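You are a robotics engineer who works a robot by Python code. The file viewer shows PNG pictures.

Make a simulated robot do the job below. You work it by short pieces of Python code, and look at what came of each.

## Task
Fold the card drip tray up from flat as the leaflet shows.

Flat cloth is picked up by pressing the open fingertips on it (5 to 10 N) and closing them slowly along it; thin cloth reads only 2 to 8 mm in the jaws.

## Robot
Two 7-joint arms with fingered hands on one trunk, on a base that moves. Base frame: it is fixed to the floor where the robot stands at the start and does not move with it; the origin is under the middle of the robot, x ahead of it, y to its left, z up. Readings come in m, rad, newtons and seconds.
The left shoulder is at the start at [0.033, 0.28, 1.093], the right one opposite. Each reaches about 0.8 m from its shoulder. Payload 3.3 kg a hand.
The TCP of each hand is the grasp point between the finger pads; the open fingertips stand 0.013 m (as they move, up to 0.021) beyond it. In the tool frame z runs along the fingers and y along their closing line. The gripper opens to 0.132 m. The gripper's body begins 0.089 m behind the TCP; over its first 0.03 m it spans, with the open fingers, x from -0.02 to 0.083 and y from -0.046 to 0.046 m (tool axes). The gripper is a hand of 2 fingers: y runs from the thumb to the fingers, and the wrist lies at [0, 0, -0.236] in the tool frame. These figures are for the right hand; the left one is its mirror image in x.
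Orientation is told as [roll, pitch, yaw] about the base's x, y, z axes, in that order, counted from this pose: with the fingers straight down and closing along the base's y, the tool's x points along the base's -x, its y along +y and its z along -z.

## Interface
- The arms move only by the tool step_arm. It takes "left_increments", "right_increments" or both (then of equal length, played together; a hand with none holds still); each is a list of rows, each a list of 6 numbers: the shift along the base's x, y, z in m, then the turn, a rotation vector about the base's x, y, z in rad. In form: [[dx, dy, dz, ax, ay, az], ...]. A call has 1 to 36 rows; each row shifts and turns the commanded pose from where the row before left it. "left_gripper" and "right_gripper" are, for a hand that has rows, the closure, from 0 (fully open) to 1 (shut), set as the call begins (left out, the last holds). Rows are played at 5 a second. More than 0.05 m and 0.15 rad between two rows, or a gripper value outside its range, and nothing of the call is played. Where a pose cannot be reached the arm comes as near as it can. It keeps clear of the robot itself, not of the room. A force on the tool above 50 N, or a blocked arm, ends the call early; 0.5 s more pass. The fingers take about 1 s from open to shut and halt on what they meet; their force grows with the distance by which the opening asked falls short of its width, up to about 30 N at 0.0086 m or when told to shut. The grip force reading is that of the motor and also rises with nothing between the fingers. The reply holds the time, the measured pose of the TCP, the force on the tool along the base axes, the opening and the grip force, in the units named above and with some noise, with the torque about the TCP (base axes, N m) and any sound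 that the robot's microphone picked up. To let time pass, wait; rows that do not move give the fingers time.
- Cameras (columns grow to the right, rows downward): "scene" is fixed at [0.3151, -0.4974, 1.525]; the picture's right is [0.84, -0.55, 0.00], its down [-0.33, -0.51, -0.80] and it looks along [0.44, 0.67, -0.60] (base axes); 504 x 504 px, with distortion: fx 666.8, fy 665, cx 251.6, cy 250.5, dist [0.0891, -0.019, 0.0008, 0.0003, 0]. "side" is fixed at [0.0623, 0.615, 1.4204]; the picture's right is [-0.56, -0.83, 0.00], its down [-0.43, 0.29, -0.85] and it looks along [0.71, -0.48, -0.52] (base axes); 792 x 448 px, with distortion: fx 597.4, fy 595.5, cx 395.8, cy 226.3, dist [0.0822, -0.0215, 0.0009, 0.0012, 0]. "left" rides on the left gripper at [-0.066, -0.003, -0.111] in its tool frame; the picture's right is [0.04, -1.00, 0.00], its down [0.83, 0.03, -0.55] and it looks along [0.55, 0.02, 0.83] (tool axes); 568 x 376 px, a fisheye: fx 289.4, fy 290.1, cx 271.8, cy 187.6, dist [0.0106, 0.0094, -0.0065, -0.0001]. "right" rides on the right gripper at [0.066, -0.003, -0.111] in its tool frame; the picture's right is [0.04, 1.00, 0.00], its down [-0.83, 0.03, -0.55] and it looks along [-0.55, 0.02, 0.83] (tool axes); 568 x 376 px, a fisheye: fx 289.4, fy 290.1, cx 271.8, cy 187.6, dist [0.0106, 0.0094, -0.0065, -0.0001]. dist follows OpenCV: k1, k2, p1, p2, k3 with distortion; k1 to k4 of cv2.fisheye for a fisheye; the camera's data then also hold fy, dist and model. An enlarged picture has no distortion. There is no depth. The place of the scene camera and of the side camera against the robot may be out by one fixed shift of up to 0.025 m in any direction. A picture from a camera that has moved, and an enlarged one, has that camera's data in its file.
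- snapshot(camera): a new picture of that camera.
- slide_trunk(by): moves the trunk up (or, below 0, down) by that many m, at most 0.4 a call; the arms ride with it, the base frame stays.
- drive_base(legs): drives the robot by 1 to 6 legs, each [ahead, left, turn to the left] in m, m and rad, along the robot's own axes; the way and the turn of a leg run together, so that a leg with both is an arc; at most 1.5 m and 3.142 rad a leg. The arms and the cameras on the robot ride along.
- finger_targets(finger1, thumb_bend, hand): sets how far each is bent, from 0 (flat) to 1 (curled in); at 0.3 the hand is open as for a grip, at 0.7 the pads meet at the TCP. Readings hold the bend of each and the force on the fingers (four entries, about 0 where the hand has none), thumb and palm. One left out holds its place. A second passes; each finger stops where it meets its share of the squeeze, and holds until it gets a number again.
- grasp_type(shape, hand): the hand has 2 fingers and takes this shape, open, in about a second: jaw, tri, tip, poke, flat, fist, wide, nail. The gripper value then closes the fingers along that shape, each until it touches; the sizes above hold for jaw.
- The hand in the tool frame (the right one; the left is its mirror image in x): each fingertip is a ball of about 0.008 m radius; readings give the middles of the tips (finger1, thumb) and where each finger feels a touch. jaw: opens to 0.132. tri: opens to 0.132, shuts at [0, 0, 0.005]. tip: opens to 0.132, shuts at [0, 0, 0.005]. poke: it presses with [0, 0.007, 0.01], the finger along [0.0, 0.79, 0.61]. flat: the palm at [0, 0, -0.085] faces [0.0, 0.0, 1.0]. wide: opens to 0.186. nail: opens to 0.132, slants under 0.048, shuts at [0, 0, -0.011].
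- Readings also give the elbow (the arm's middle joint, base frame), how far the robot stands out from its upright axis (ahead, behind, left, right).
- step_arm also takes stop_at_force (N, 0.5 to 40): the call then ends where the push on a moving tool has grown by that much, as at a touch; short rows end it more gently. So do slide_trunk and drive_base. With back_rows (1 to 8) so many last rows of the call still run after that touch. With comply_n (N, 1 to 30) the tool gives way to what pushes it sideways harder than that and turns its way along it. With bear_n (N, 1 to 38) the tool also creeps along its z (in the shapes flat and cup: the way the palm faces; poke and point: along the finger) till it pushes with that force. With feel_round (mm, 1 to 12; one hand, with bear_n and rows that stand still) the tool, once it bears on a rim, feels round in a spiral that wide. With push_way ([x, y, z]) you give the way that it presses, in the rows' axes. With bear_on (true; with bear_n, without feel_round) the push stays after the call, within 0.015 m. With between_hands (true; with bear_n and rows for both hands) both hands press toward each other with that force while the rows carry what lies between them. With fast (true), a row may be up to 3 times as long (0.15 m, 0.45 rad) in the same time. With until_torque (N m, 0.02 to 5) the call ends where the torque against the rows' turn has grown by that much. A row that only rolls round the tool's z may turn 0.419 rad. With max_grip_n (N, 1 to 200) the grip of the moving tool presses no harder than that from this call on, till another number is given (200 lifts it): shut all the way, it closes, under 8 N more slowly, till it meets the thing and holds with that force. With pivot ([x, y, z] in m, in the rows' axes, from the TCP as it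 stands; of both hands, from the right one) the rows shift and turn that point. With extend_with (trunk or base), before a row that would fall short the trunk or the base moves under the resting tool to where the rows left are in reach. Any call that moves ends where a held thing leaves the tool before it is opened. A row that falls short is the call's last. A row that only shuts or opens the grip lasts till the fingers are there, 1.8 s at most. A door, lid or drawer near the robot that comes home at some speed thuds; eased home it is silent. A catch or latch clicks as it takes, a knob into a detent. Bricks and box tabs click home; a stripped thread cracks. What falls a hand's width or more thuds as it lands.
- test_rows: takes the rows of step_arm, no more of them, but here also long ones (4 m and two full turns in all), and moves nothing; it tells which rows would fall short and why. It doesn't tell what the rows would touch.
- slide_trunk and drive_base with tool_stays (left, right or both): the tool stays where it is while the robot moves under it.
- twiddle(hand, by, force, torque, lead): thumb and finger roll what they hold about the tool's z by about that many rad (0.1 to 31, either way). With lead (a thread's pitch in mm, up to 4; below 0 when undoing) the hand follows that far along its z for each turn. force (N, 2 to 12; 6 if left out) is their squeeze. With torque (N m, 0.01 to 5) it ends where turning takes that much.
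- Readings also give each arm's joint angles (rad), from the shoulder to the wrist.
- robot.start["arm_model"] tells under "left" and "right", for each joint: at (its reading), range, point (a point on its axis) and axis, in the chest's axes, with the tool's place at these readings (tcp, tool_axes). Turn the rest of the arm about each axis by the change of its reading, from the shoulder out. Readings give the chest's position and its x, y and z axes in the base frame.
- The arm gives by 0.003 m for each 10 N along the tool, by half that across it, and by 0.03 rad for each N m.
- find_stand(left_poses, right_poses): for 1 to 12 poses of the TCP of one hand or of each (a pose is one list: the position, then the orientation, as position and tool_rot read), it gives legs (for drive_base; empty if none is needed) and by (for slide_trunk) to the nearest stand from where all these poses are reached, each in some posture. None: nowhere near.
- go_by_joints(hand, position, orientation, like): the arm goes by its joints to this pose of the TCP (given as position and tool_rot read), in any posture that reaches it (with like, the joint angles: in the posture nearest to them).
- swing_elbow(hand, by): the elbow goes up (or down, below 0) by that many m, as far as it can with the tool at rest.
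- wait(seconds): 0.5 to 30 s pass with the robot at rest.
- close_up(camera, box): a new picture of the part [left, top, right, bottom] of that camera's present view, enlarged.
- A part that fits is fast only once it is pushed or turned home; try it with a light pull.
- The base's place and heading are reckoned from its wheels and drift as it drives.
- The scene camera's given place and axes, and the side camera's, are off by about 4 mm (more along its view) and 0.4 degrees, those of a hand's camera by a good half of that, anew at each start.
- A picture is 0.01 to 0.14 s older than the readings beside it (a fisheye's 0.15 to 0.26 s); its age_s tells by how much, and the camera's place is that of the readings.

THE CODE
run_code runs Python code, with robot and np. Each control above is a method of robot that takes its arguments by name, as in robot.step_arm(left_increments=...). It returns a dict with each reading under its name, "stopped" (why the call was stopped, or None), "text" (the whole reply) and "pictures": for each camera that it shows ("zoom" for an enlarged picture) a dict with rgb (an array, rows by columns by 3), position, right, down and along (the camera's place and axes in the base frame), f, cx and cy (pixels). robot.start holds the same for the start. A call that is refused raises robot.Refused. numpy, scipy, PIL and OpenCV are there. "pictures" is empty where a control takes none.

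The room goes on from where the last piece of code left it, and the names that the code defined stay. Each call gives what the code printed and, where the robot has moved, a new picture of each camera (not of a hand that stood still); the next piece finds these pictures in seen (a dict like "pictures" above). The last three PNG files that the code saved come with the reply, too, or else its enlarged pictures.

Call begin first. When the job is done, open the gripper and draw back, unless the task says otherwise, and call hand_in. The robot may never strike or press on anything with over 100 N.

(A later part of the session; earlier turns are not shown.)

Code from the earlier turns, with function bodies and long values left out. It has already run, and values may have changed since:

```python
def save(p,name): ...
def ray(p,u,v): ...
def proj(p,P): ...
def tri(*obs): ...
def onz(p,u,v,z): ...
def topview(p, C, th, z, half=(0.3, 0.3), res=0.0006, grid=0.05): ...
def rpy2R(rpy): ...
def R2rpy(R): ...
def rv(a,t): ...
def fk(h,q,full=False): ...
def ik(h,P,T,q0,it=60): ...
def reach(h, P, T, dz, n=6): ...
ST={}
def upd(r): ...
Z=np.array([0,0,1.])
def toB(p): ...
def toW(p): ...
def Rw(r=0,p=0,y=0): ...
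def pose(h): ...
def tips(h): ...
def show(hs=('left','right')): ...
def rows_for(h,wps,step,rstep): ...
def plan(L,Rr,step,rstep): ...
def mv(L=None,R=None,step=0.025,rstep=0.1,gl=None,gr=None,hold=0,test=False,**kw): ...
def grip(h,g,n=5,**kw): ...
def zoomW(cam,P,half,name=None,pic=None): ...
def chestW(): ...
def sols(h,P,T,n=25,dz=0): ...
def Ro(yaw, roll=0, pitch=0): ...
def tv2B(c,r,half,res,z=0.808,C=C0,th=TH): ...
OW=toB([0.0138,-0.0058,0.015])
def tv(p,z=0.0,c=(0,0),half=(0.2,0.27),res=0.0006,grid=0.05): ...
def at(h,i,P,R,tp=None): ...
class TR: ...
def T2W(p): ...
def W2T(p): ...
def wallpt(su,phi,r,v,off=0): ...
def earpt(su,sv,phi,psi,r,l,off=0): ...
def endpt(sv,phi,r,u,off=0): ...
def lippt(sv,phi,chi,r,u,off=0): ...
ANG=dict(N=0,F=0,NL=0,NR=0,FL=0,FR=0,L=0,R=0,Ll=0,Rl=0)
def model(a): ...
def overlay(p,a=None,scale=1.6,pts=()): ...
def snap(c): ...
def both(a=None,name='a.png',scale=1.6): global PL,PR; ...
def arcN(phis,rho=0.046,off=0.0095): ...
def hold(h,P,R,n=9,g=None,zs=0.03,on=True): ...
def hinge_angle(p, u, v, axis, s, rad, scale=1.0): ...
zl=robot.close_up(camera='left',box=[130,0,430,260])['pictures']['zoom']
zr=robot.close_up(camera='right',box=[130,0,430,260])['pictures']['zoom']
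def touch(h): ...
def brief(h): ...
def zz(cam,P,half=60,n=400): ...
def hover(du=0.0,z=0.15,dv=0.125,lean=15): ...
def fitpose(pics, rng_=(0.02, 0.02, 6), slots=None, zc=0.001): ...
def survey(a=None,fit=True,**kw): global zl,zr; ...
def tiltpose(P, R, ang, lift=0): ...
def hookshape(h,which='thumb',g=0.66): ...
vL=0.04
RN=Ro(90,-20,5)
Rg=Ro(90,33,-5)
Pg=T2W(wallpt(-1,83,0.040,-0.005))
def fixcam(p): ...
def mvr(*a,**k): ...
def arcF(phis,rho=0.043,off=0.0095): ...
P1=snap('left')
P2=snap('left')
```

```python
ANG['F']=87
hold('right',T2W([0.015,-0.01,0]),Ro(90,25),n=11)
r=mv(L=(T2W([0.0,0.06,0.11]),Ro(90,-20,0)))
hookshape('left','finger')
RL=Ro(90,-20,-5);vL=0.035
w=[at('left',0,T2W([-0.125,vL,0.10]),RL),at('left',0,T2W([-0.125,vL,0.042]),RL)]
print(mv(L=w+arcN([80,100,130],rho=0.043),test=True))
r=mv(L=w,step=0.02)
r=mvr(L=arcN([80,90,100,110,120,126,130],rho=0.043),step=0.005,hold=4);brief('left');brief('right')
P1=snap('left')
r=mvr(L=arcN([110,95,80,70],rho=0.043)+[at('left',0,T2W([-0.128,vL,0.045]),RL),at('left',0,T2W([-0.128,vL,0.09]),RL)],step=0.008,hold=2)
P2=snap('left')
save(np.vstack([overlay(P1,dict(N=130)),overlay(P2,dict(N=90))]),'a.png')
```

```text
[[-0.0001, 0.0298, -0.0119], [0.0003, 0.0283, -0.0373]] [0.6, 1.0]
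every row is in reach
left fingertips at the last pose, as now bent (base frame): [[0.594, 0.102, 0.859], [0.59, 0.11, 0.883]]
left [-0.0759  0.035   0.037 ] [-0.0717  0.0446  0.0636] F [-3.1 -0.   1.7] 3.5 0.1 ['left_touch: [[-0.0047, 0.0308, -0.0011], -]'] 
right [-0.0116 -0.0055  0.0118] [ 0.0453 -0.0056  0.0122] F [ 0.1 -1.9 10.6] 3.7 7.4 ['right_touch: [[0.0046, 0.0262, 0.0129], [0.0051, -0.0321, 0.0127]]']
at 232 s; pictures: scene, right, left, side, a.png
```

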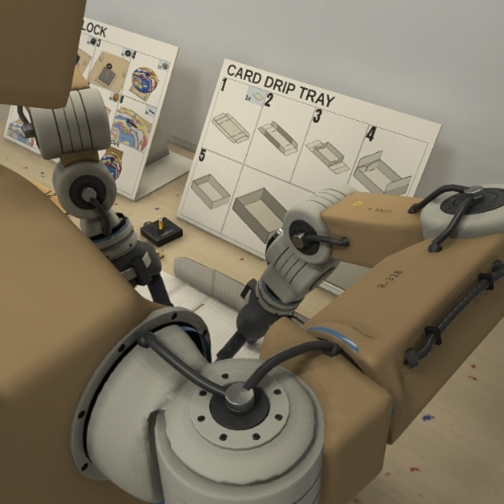

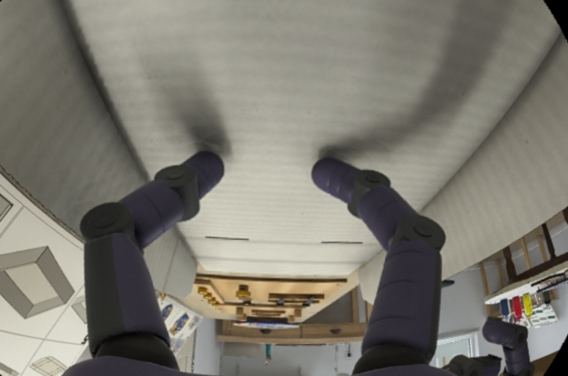

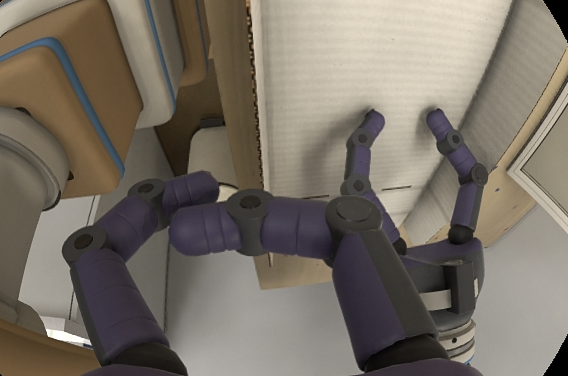

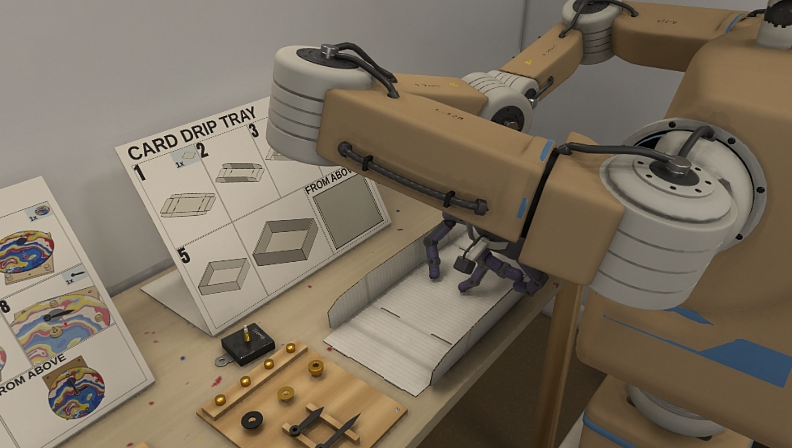

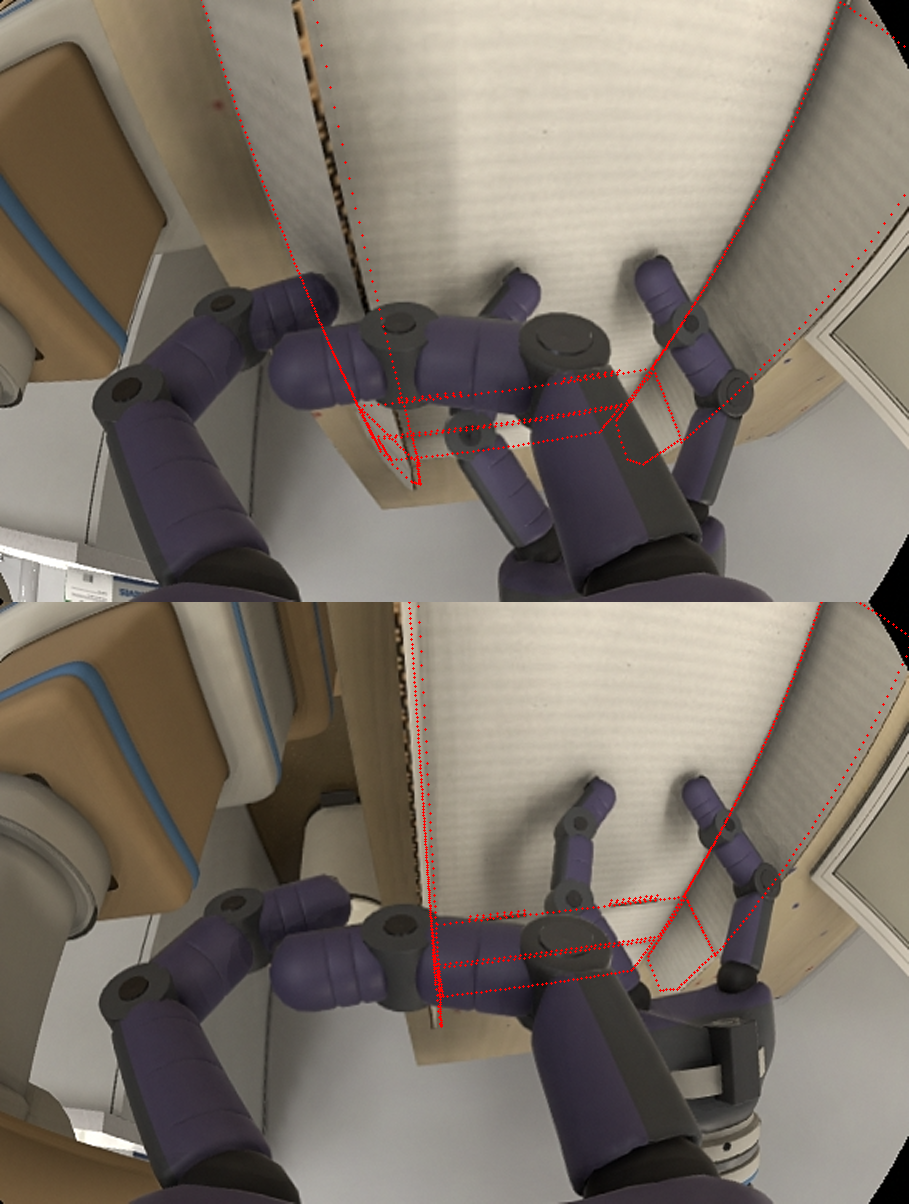

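```python
r=mv(L=at('left',0,T2W([-0.125,vL,0.042]),RL),step=0.02)
r=mvr(L=arcN([80,90,100,110,120,126,132,137],rho=0.043),step=0.005,hold=4);brief('left');brief('right')
P1=snap('left')
r=mvr(L=arcN([110,95,80,70],rho=0.043)+[at('left',0,T2W([-0.128,vL,0.045]),RL),at('left',0,T2W([-0.128,vL,0.09]),RL)],step=0.008,hold=2)
save(overlay(P1,dict(N=132)),'b.png')
r=mv(R=(pose('right')[0]+[0,0,0.07],None),step=0.015)
upd(robot.grasp_type(shape='jaw',hand='left'))
r=hover();r=mv((None,None),(None,None),gl=0.0,gr=0.0,hold=6)
ANG.update(N=90,F=90)
survey(rng_=(0.005,0.006,1.5))
```

```text
left [-0.0724  0.0353  0.0358] [-0.0681  0.0445  0.0603] F [-3.6 -0.9  1.8] 3.9 0.1 ['left_touch: [[-0.0047, 0.0322, -0.0012], -]'] 
right [-0.0118 -0.005   0.0115] [ 0.0452 -0.0054  0.0122] F [-0.2 -1.4 10.7] 3.7 7.1 ['right_touch: [[0.0054, 0.0266, 0.0129], [0.0051, -0.0315, 0.0123]]'] 
fit [-0.0006 -0.0015 -0.5443] -> [-0.0602 -0.0235 -0.002 ] -0.5 -0.643
at 247 s; pictures: scene, right, left, side, b.png, a.png
```

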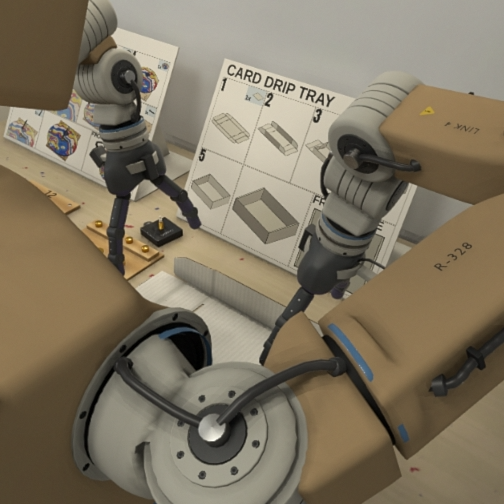

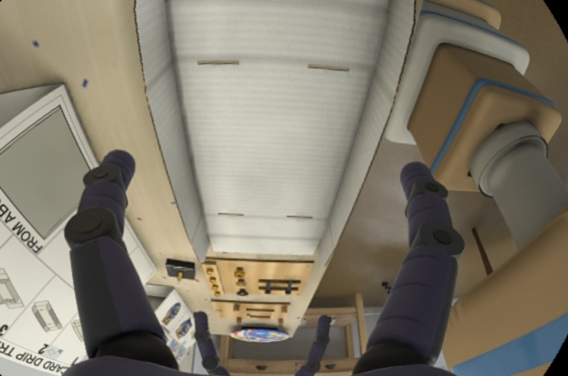

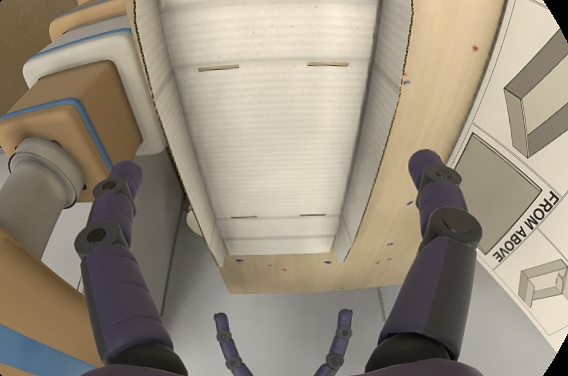

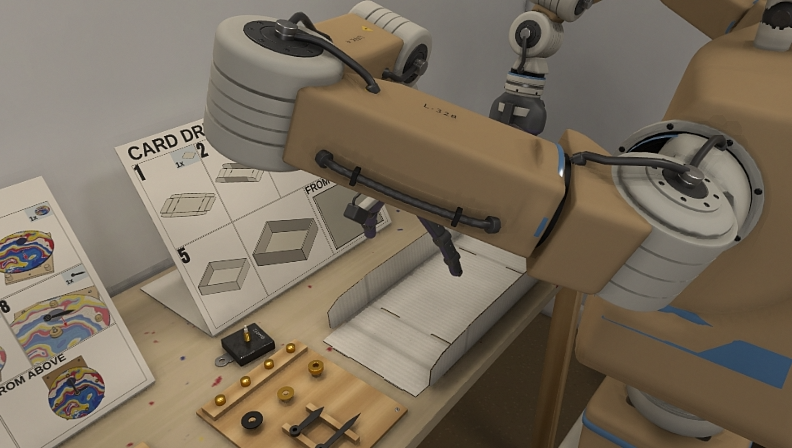

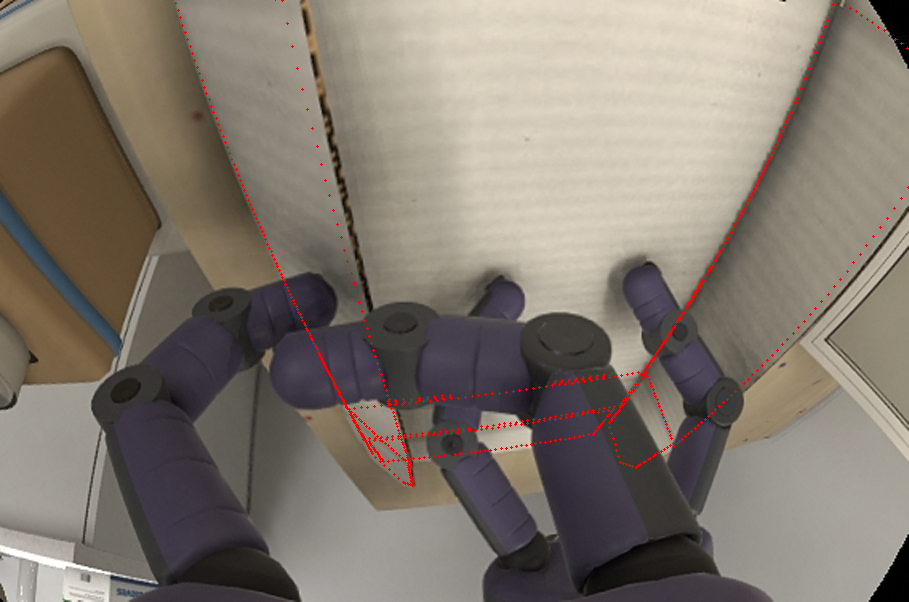

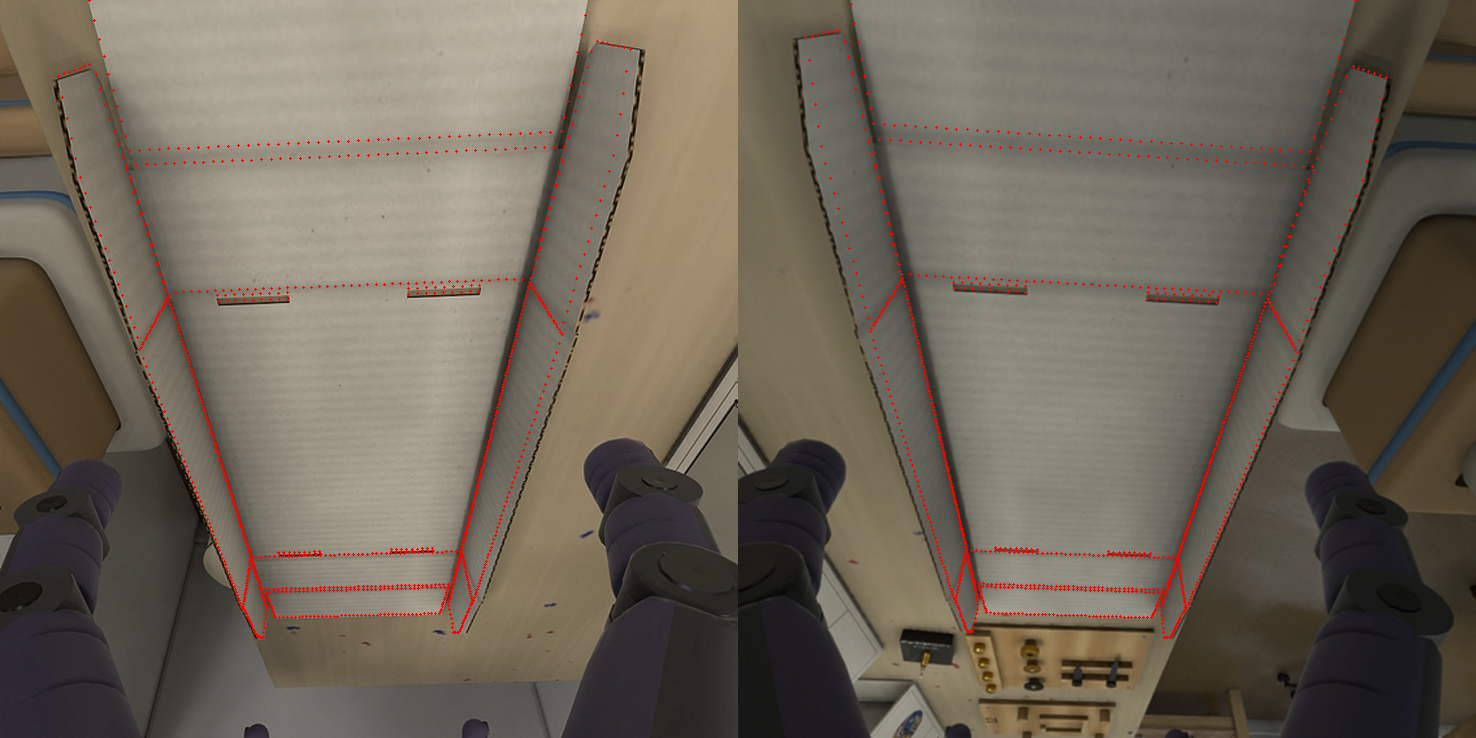

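```python
mv(R=(T2W([-0.015,-0.03,0.09]),Ro(90,25)),gr=0.62,hold=3)
hold('right',T2W([-0.015,-0.01,0]),Ro(90,25),n=11)
hookshape('left','thumb');vL=0.035
r=mv(L=[at('left',1,T2W([0.128,vL,0.10]),RN),at('left',1,T2W([0.128,vL,0.042]),RN)],step=0.02)
r=mvr(L=arcF([80,90,100,110,120,126,131,135]),step=0.005,hold=4);brief('left');brief('right')
P1=snap('left')
r=mvr(L=arcF([110,95,80,70])+[at('left',1,T2W([0.128,vL,0.045]),RN),at('left',1,T2W([0.128,vL,0.09]),RN)],step=0.008,hold=2)
P2=snap('left')
save(np.vstack([overlay(P1,dict(F=135)),overlay(P2,dict(F=90))]),'a.png')
```

```text
[[0.0, -0.0222, -0.0439], [0.0003, -0.0313, -0.0111]] [1.0, 0.4]
left [0.0623 0.0477 0.0677] [0.0707 0.0363 0.036 ] F [3.2 0.6 2. ] 0.0 3.4 ['left_touch: [-, [-0.0053, -0.0294, -0.0023]]'] 
right [-0.0502 -0.0043  0.0121] [ 0.0176 -0.004   0.0118] F [-0.1 -1.9 11.6] 10.0 1.7 ['right_touch: [[0.0048, 0.0336, 0.0136], [0.0046, -0.0379, 0.0133]]']
at 273 s; pictures: scene, right, left, side, a.png
```

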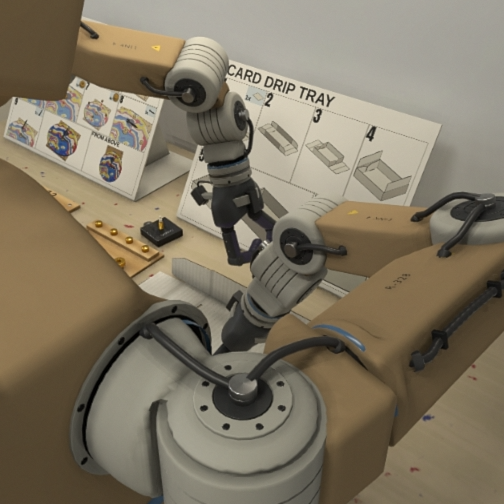

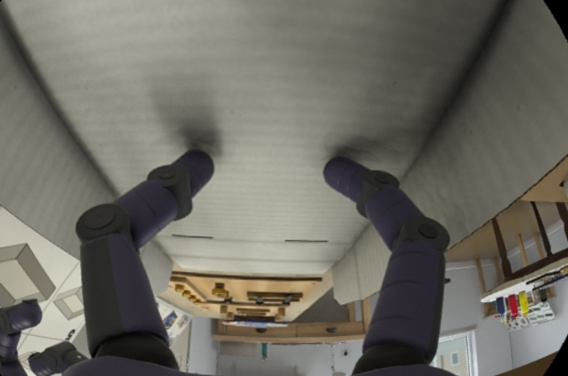

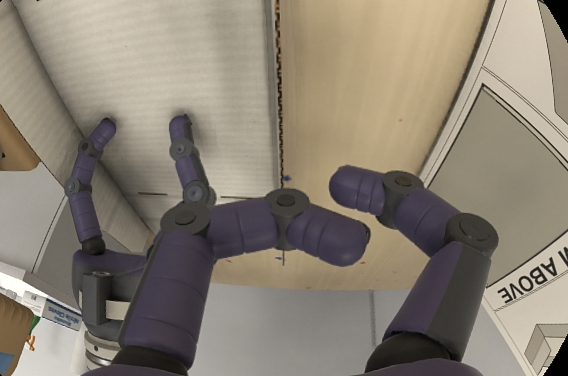

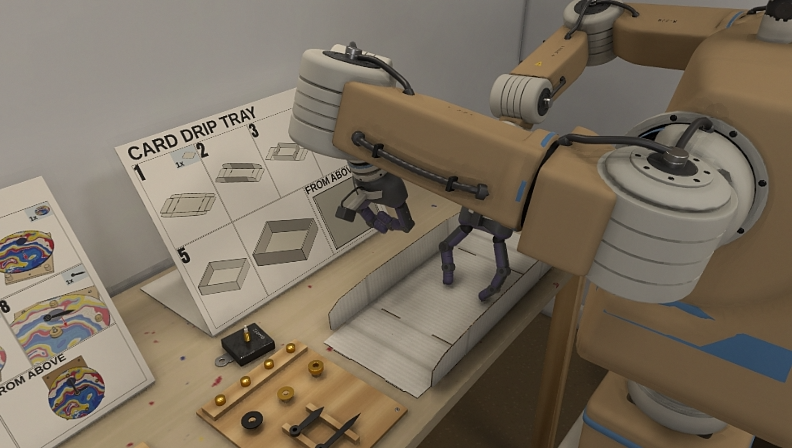

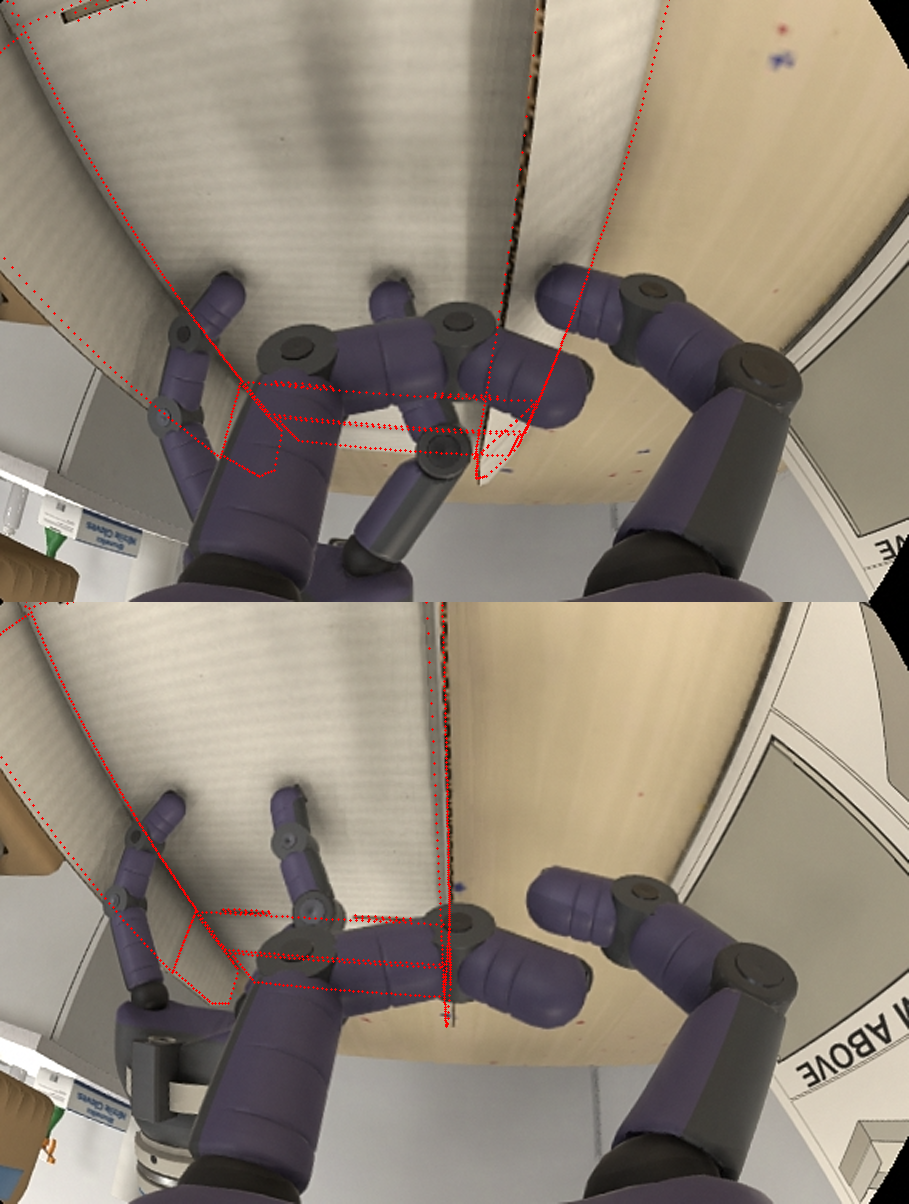

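```python
ANG.update(N=88,F=89)
r=mv(L=(T2W([0.05,0.15,0.12]),Ro(120,-15,0)))
upd(robot.grasp_type(shape='poke',hand='left'));upd(robot.wait(seconds=1.5));print(ST['left_fingertips'],ST['left_bend'])
def earpose(h,su,sv,psi,l=0.058,zr=0.032,off=0.0095,lean=15,dz=0):
    a=30+0.5*max(psi,0)
    d=np.array([-su*np.cos(np.radians(a)),-sv*np.sin(np.radians(a))])
    yaw=np.degrees(np.arctan2(-d[0],d[1]))+TR.yaw
    R=Ro(yaw,-sv*lean,0)
    return at(h,1,T2W(earpt(su,sv,90,psi,zr,l,off))+[0,0,dz],R)
for su in(1,-1):
    w=[earpose('left',su,1,-10,dz=0.07),earpose('left',su,1,-10)]+[earpose('left',su,1,s) for s in(30,60,90,130)]
    print(su,mv(L=w,step=0.04,rstep=0.14,test=True))
```

```text
[[0.0004, 0.0102, -0.0325], [-0.0003, -0.0002, 0.0048]] [0.81, 0.33]
1 every row is in reach
left fingertips at the last pose, as now bent (base frame): [[0.688, 0.181, 0.893], [0.687, 0.182, 0.853]]
-1 left hand would fall short: row 15 (row 15: joint 4 at its end (1 is at the shoulder); short by 0.01 m and 0.122 rad; another posture of the arm reaches the last pose; with extend_with the robot looks for a place from which the rows are in reach)
left fingertips at the last pose, as now bent (base frame): [[0.607, 0.157, 0.892], [0.608, 0.158, 0.852]]
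at 278 s; pictures: scene, left, side
```

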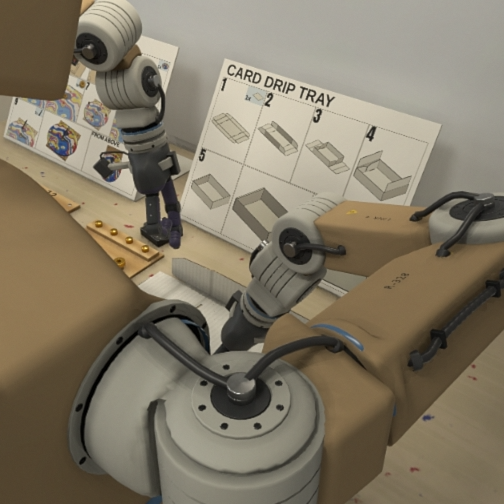

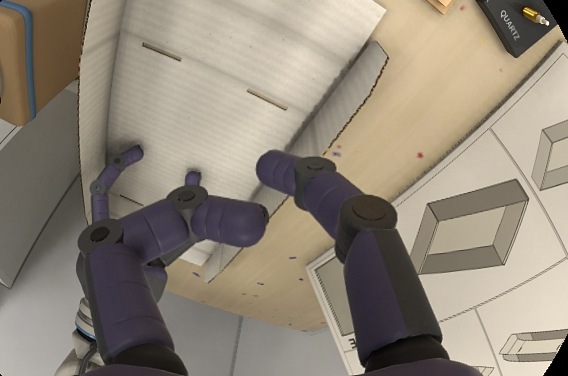

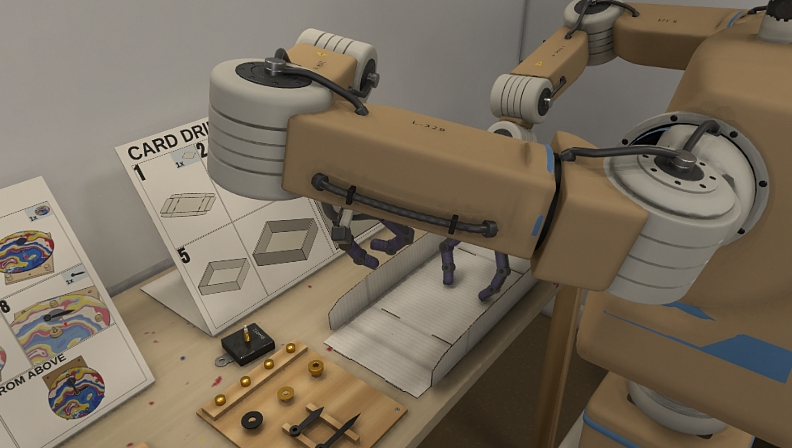

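```python
r=mv(L=[earpose('left',1,1,-10,dz=0.06),earpose('left',1,1,-10)],step=0.015,hold=1);brief('left')
r=mvr(L=[earpose('left',1,1,s) for s in(0,10,20,30,45)],step=0.006,hold=2);brief('left')
P1=snap('left')
r=mvr(L=[earpose('left',1,1,s) for s in(60,75,90)],step=0.006,hold=2);brief('left')
P2=snap('left')
save(np.vstack([overlay(P1,dict(FL=45)),overlay(P2,dict(FL=90))]),'a.png')
```

```text
left [0.1    0.1747 0.0696] [0.1088 0.1706 0.0321] F [-0.7 -0.4 -0.4] 0.0 0.1 [] 
left [0.053  0.1626 0.0701] [0.0589 0.1614 0.0319] F [-0.3  0.5 -0. ] 0.1 0.4 ['left_touch: [-, [-0.0012, 0.0078, 0.0061]]'] 
left [0.0323 0.1227 0.0701] [0.0343 0.1228 0.0314] F [-0.3  0.2 -0.7] 0.0 0.3 ['left_touch: [-, [0.0012, 0.0073, 0.0077]]']
at 286 s; pictures: scene, left, side, a.png
```

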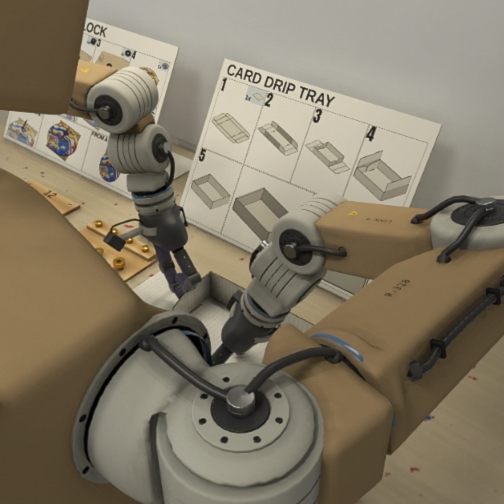

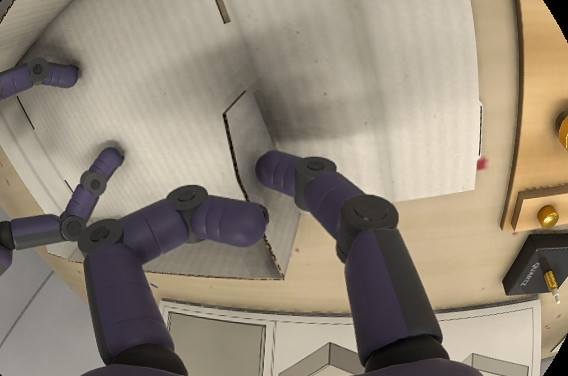

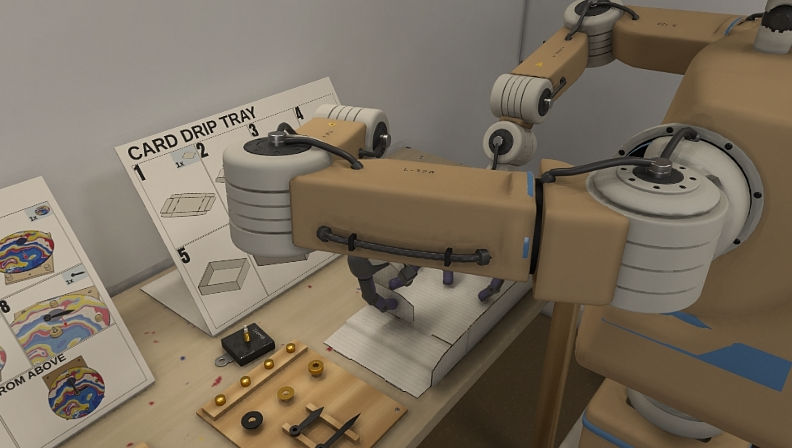

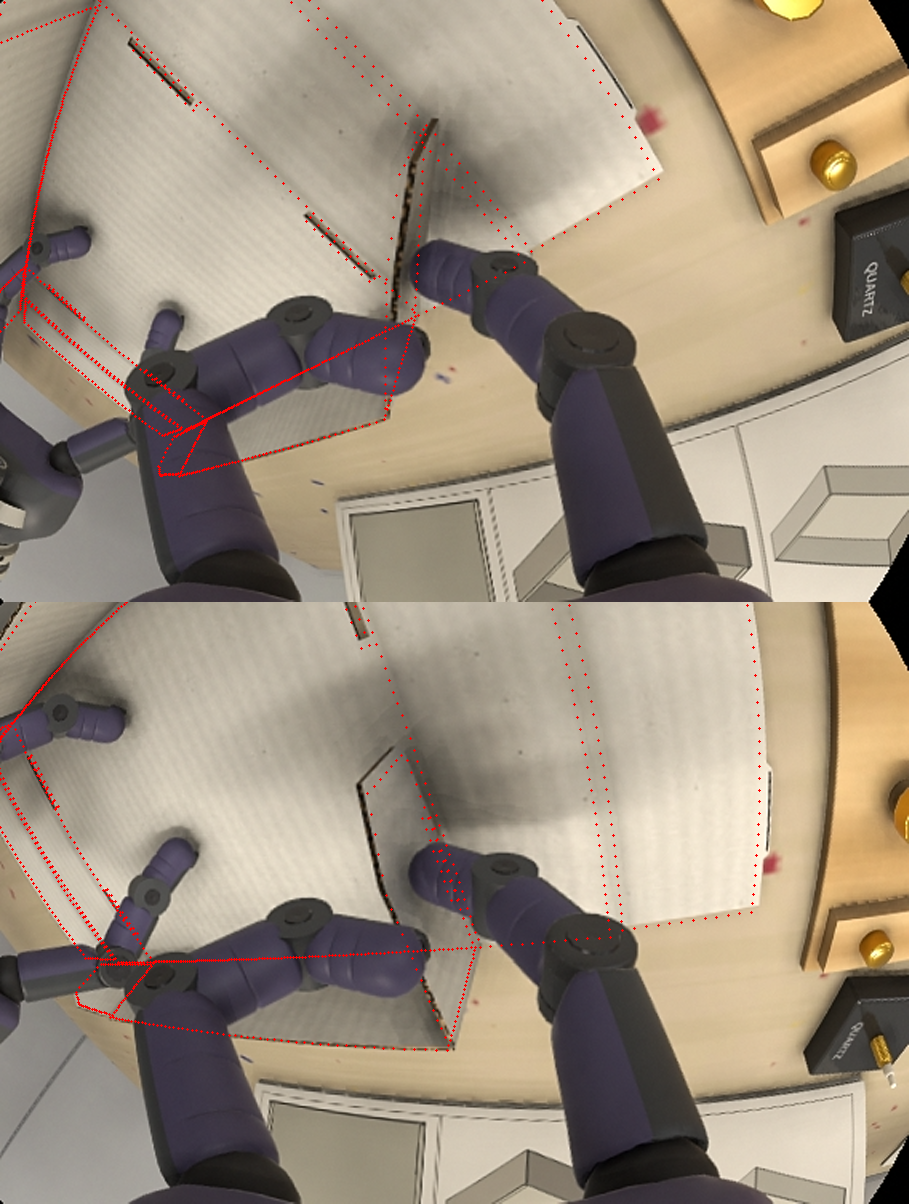

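```python
r=mvr(L=[earpose('left',1,1,s) for s in(100,110,120,130)],step=0.006,hold=3);brief('left')
P1=snap('left')
r=mvr(L=[earpose('left',1,1,s) for s in(115,100,85,70)]+[earpose('left',1,1,70,dz=0.06)],step=0.01,hold=2);brief('left')
P2=snap('left')
save(np.vstack([overlay(P1,dict(FL=130)),overlay(P2,dict(FL=90))]),'a.png')
for lean in(15,8):
  su=-1
  w=[earpose('left',su,1,-10,dz=0.06,lean=lean),earpose('left',su,1,-10,lean=lean)]+[earpose('left',su,1,s,lean=lean) for s in(30,60,90,130)]
  print(su,mv(L=w,step=0.04,rstep=0.14,test=True))
```

```text
left [0.0419 0.0834 0.0714] [0.0403 0.0838 0.0327] F [ 0.1  0.4 -0. ] 0.0 0.4 ['left_touch: [-, [0.0052, 0.0065, 0.0072]]'] 
left [0.0387 0.1437 0.1308] [0.0426 0.1434 0.0923] F [-0.1 -0.2  0.1] 0.1 0.1 [] 
-1 left hand would fall short: row 11 (row 11: joint 4 at its end (1 is at the shoulder); short by 0.014 m and 0.122 rad; another posture of the arm reaches the last pose; with extend_with the robot looks for a place from which the rows are in reach)
left fingertips at the last pose, as now bent (base frame): [[0.608, 0.156, 0.892], [0.608, 0.157, 0.853]]
-1 left hand would fall short: row 11 (row 11: joint 4 at its end (1 is at the shoulder); short by 0.011 m and 0.105 rad; another posture of the arm reaches the last pose; with extend_with the robot looks for a place from which the rows are in reach)
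left fingertips at the last pose, as now bent (base frame): [[0.609, 0.152, 0.892], [0.608, 0.157, 0.853]]
at 292 s; pictures: scene, left, side, a.png
```

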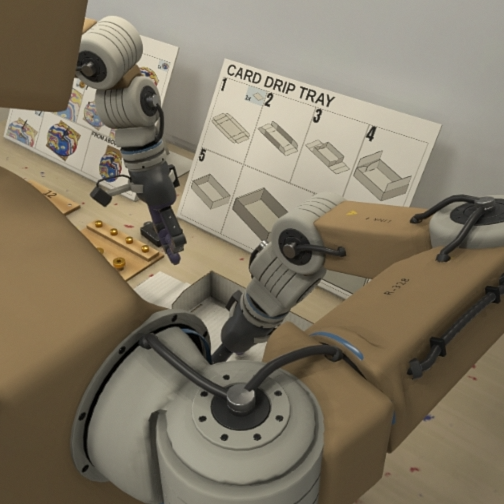

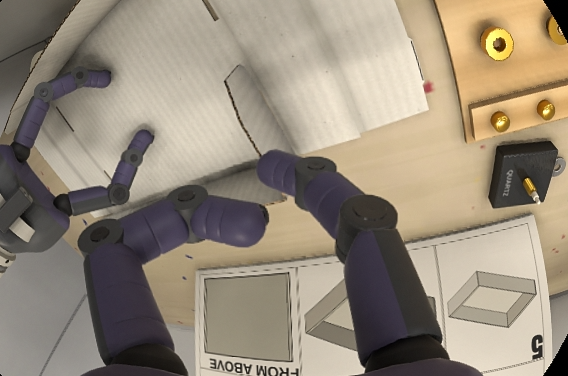

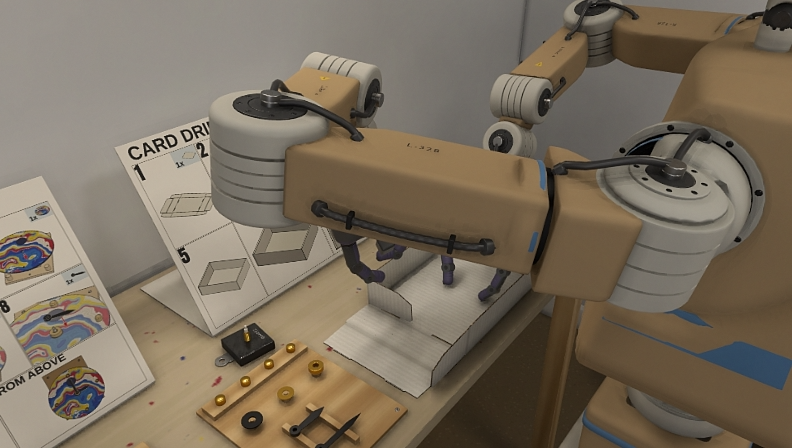

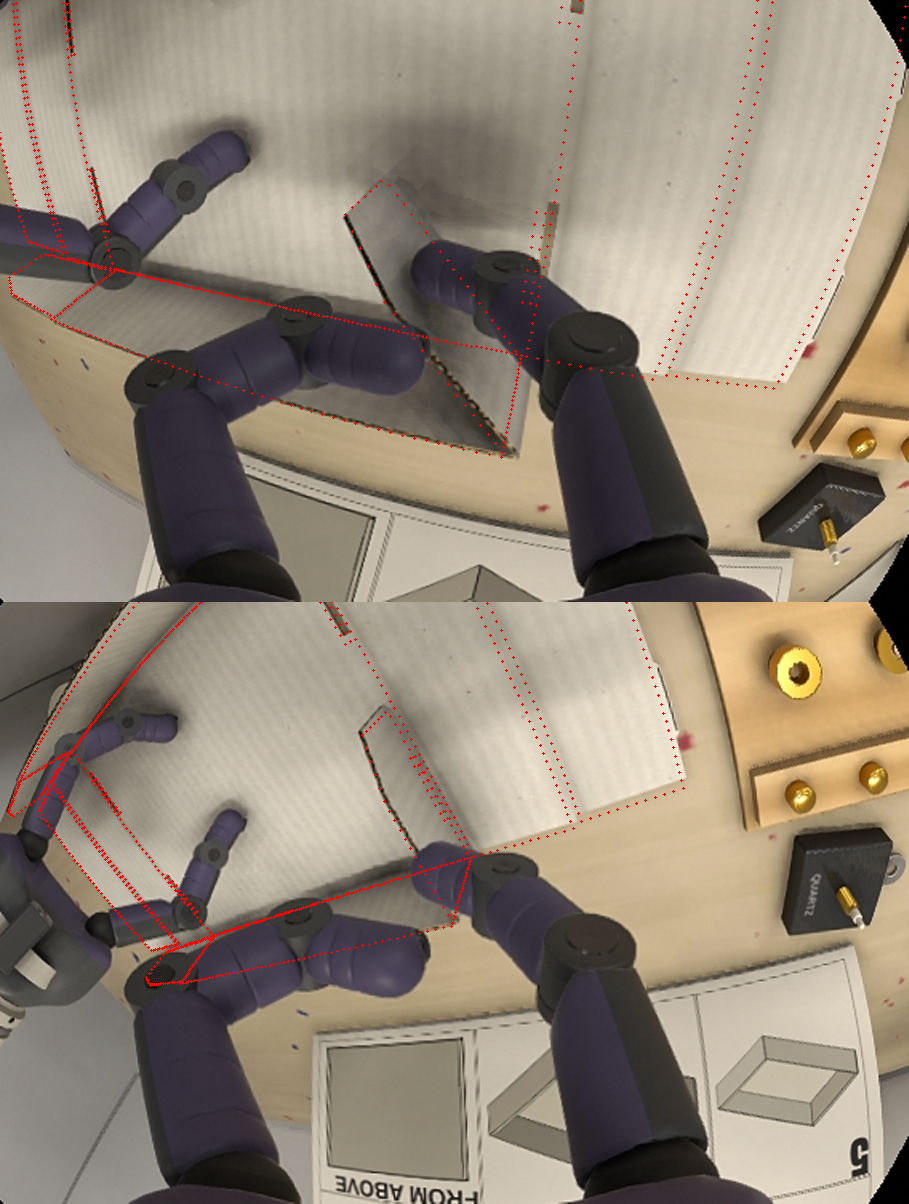

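```python
ANG['FL']=90
p=pose('right')[0]
r=mv(R=(p+[0.045,-0.017,0],None),step=0.005,bear_n=6,hold=2);brief('right')
r=mv(R=(pose('right')[0]+[0,0,0.07],None),step=0.015)
TR.c=TR.c+[0.04,-0.015,0]
r=hover()
survey(rng_=(0.015,0.01,4.5))
```

```text
right [ 0.0073 -0.0221  0.0087] [ 0.0604 -0.021   0.01  ] F [-0.4  1.   7.2] 2.8 4.7 ['right_touch: [[0.0043, 0.0227, 0.0128], [0.0049, -0.032, 0.0127]]'] 
fit [ 0.0104 -0.0051 -3.5217] -> [-0.0098 -0.0437 -0.002 ] -4.02 -0.176
at 299 s; pictures: scene, right, left, side, a.png
```

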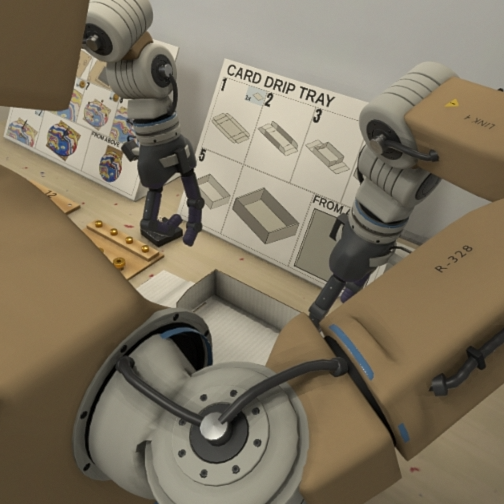

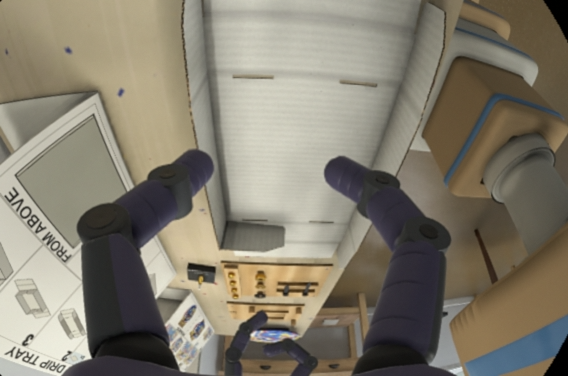

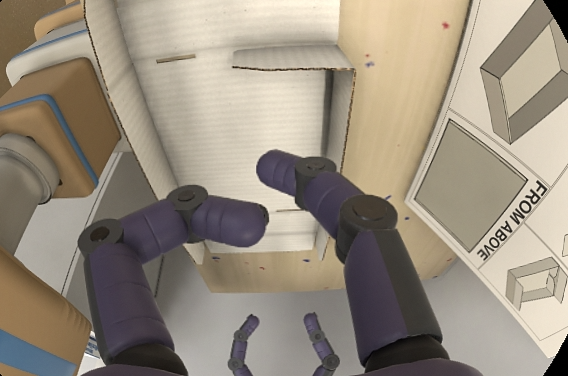

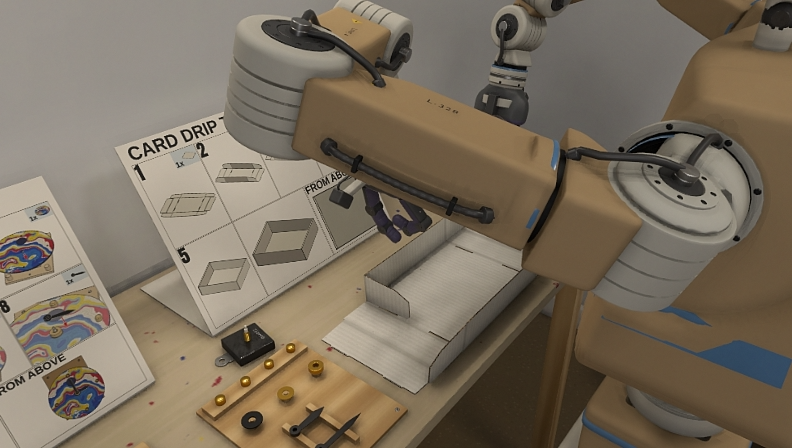

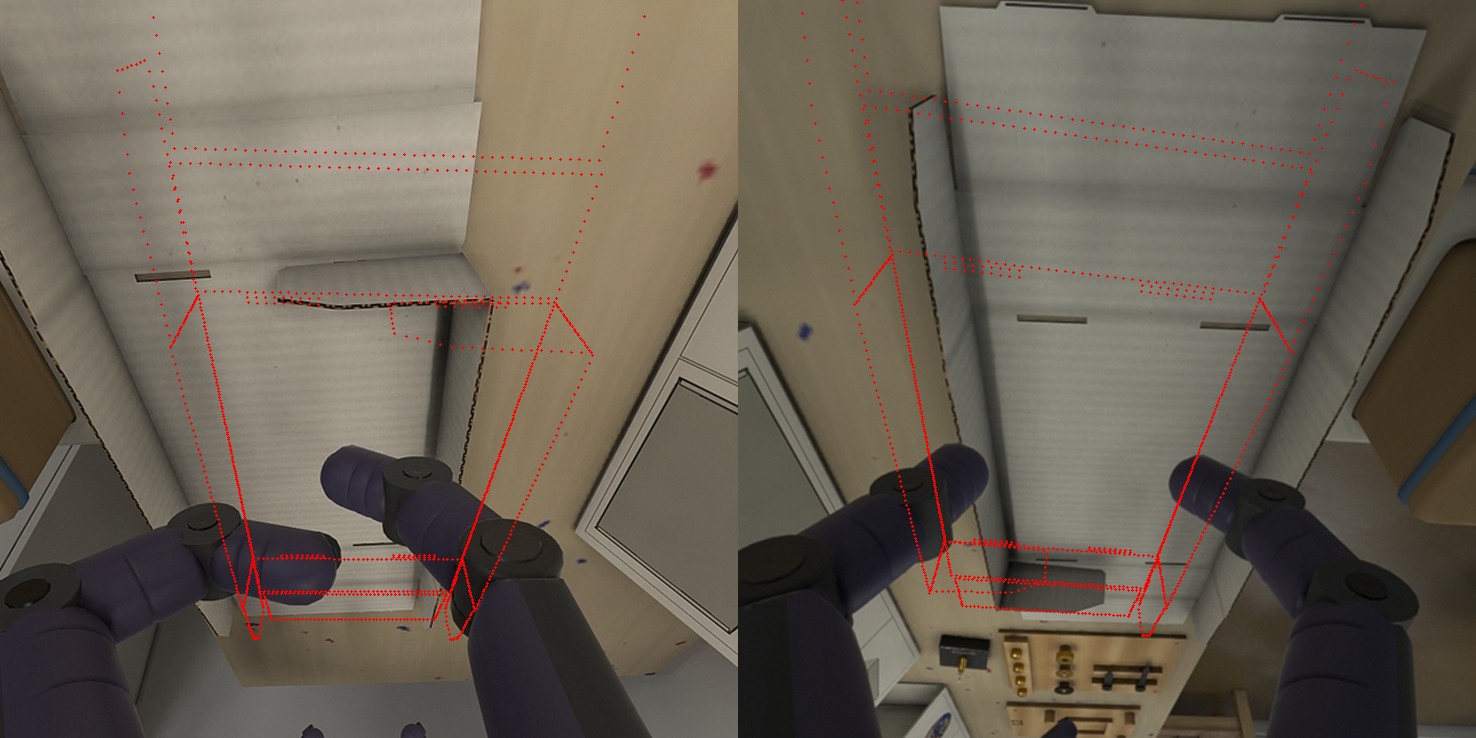

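```python
def manfit(obs):
    # obs: (pic,u,v,(tu,tv,tz))
    Pw=np.array([toW(onz(p,u,v,OW[2]+TR.c[2]+t[2]+0.001)) for p,u,v,t in obs])[:,:2];Pt=np.array([t[:2] for *_,t in obs])
    a=Pw-Pw.mean(0);b=Pt-Pt.mean(0);th=np.arctan2((b[:,0]*a[:,1]-b[:,1]*a[:,0]).sum(),(a*b).sum())
    R2=rv(Z,th)[:2,:2];c=Pw.mean(0)-R2@Pt.mean(0);TR.c=np.r_[c,-0.002];TR.yaw=np.degrees(th)
    print(TR.c,TR.yaw,'res',(Pw-Pt@R2.T-c).round(4).tolist())
s=1.3
manfit([(zl,137/s,277/s,(-.067,.112,0)),(zl,210/s,273/s,(-.031,.112,0)),(zr,(1017-738)/s,319/s,(.067,-.112,0)),(zr,(1086-738)/s,320/s,(.031,-.112,0)),(zr,(1201-738)/s,326/s,(-.031,-.112,0)),(zr,(1269-738)/s,327/s,(-.067,-.112,0))])
survey(fit=False)
```

```text
[-0.0529 -0.0237 -0.002 ] 0.4376257281364712 res [[0.0001, -0.0009], [0.0004, -0.0011], [0.0004, 0.0008], [-0.0003, -0.0], [-0.0, 0.001], [-0.0005, 0.0002]]
at 299 s; pictures: a.png
```

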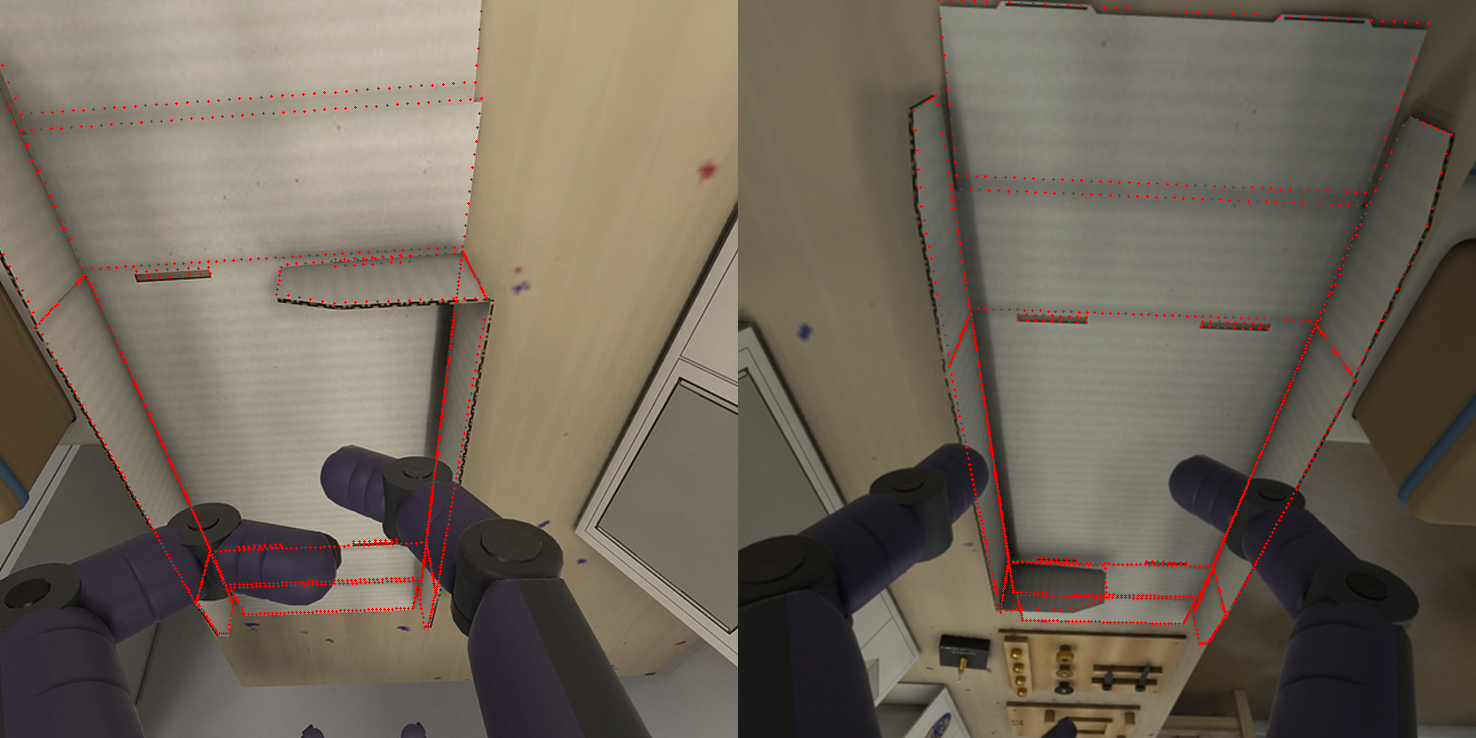

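```python
LIP=0.0495
def pinchwall(h,su,v,lean,r_=0.040,n=12,phi=88):
    k='L' if h=='left' else 'R';g='gl' if h=='left' else 'gr'
    Rg=Ro(90+TR.yaw,lean,su*(90-phi));Pg=T2W(wallpt(su,phi,r_,v,0.0007))
    mv(**{k:(Pg+[0,0,0.06],Rg),g:0.7},hold=3);mv(**{k:(Pg,Rg)},step=0.012,hold=1)
    grip(h,1.0,n=7,max_grip_n=n);brief(h);return Pg,Rg
Pg,Rg=pinchwall('right',-1,0.0,25)
r=mv(R=(Pg+[0.036,-0.02,0.0005],Rg),step=0.006,hold=2);brief('right')
grip('right',0.62,n=7)
r=mv(R=(pose('right')[0]+[0,0,0.06],None),step=0.015)
TR.c=TR.c+[0.036,-0.02,0]
r=hover()
survey(rng_=(0.01,0.006,3))
```

```text
right [-0.097   0.0037  0.0347] [-0.0847  0.0028  0.037 ] F [ 0.  -0.1  0. ] 10.0 9.8 ['right_touch: [[-0.0004, 0.0002, 0.0049], [0.0001, -0.0014, 0.0045]]'] 
right [-0.0648 -0.0176  0.0365] [-0.0525 -0.0185  0.0387] F [0.2 0.2 0. ] 9.9 9.9 ['right_touch: [[0.0003, 0.0005, 0.005], [0.0001, -0.0025, 0.0039]]'] 
fit [-0.0019 -0.0006  0.2586] -> [-0.0188 -0.0443 -0.002 ] 0.7 -0.549
at 314 s; pictures: scene, right, left, side, a.png
```

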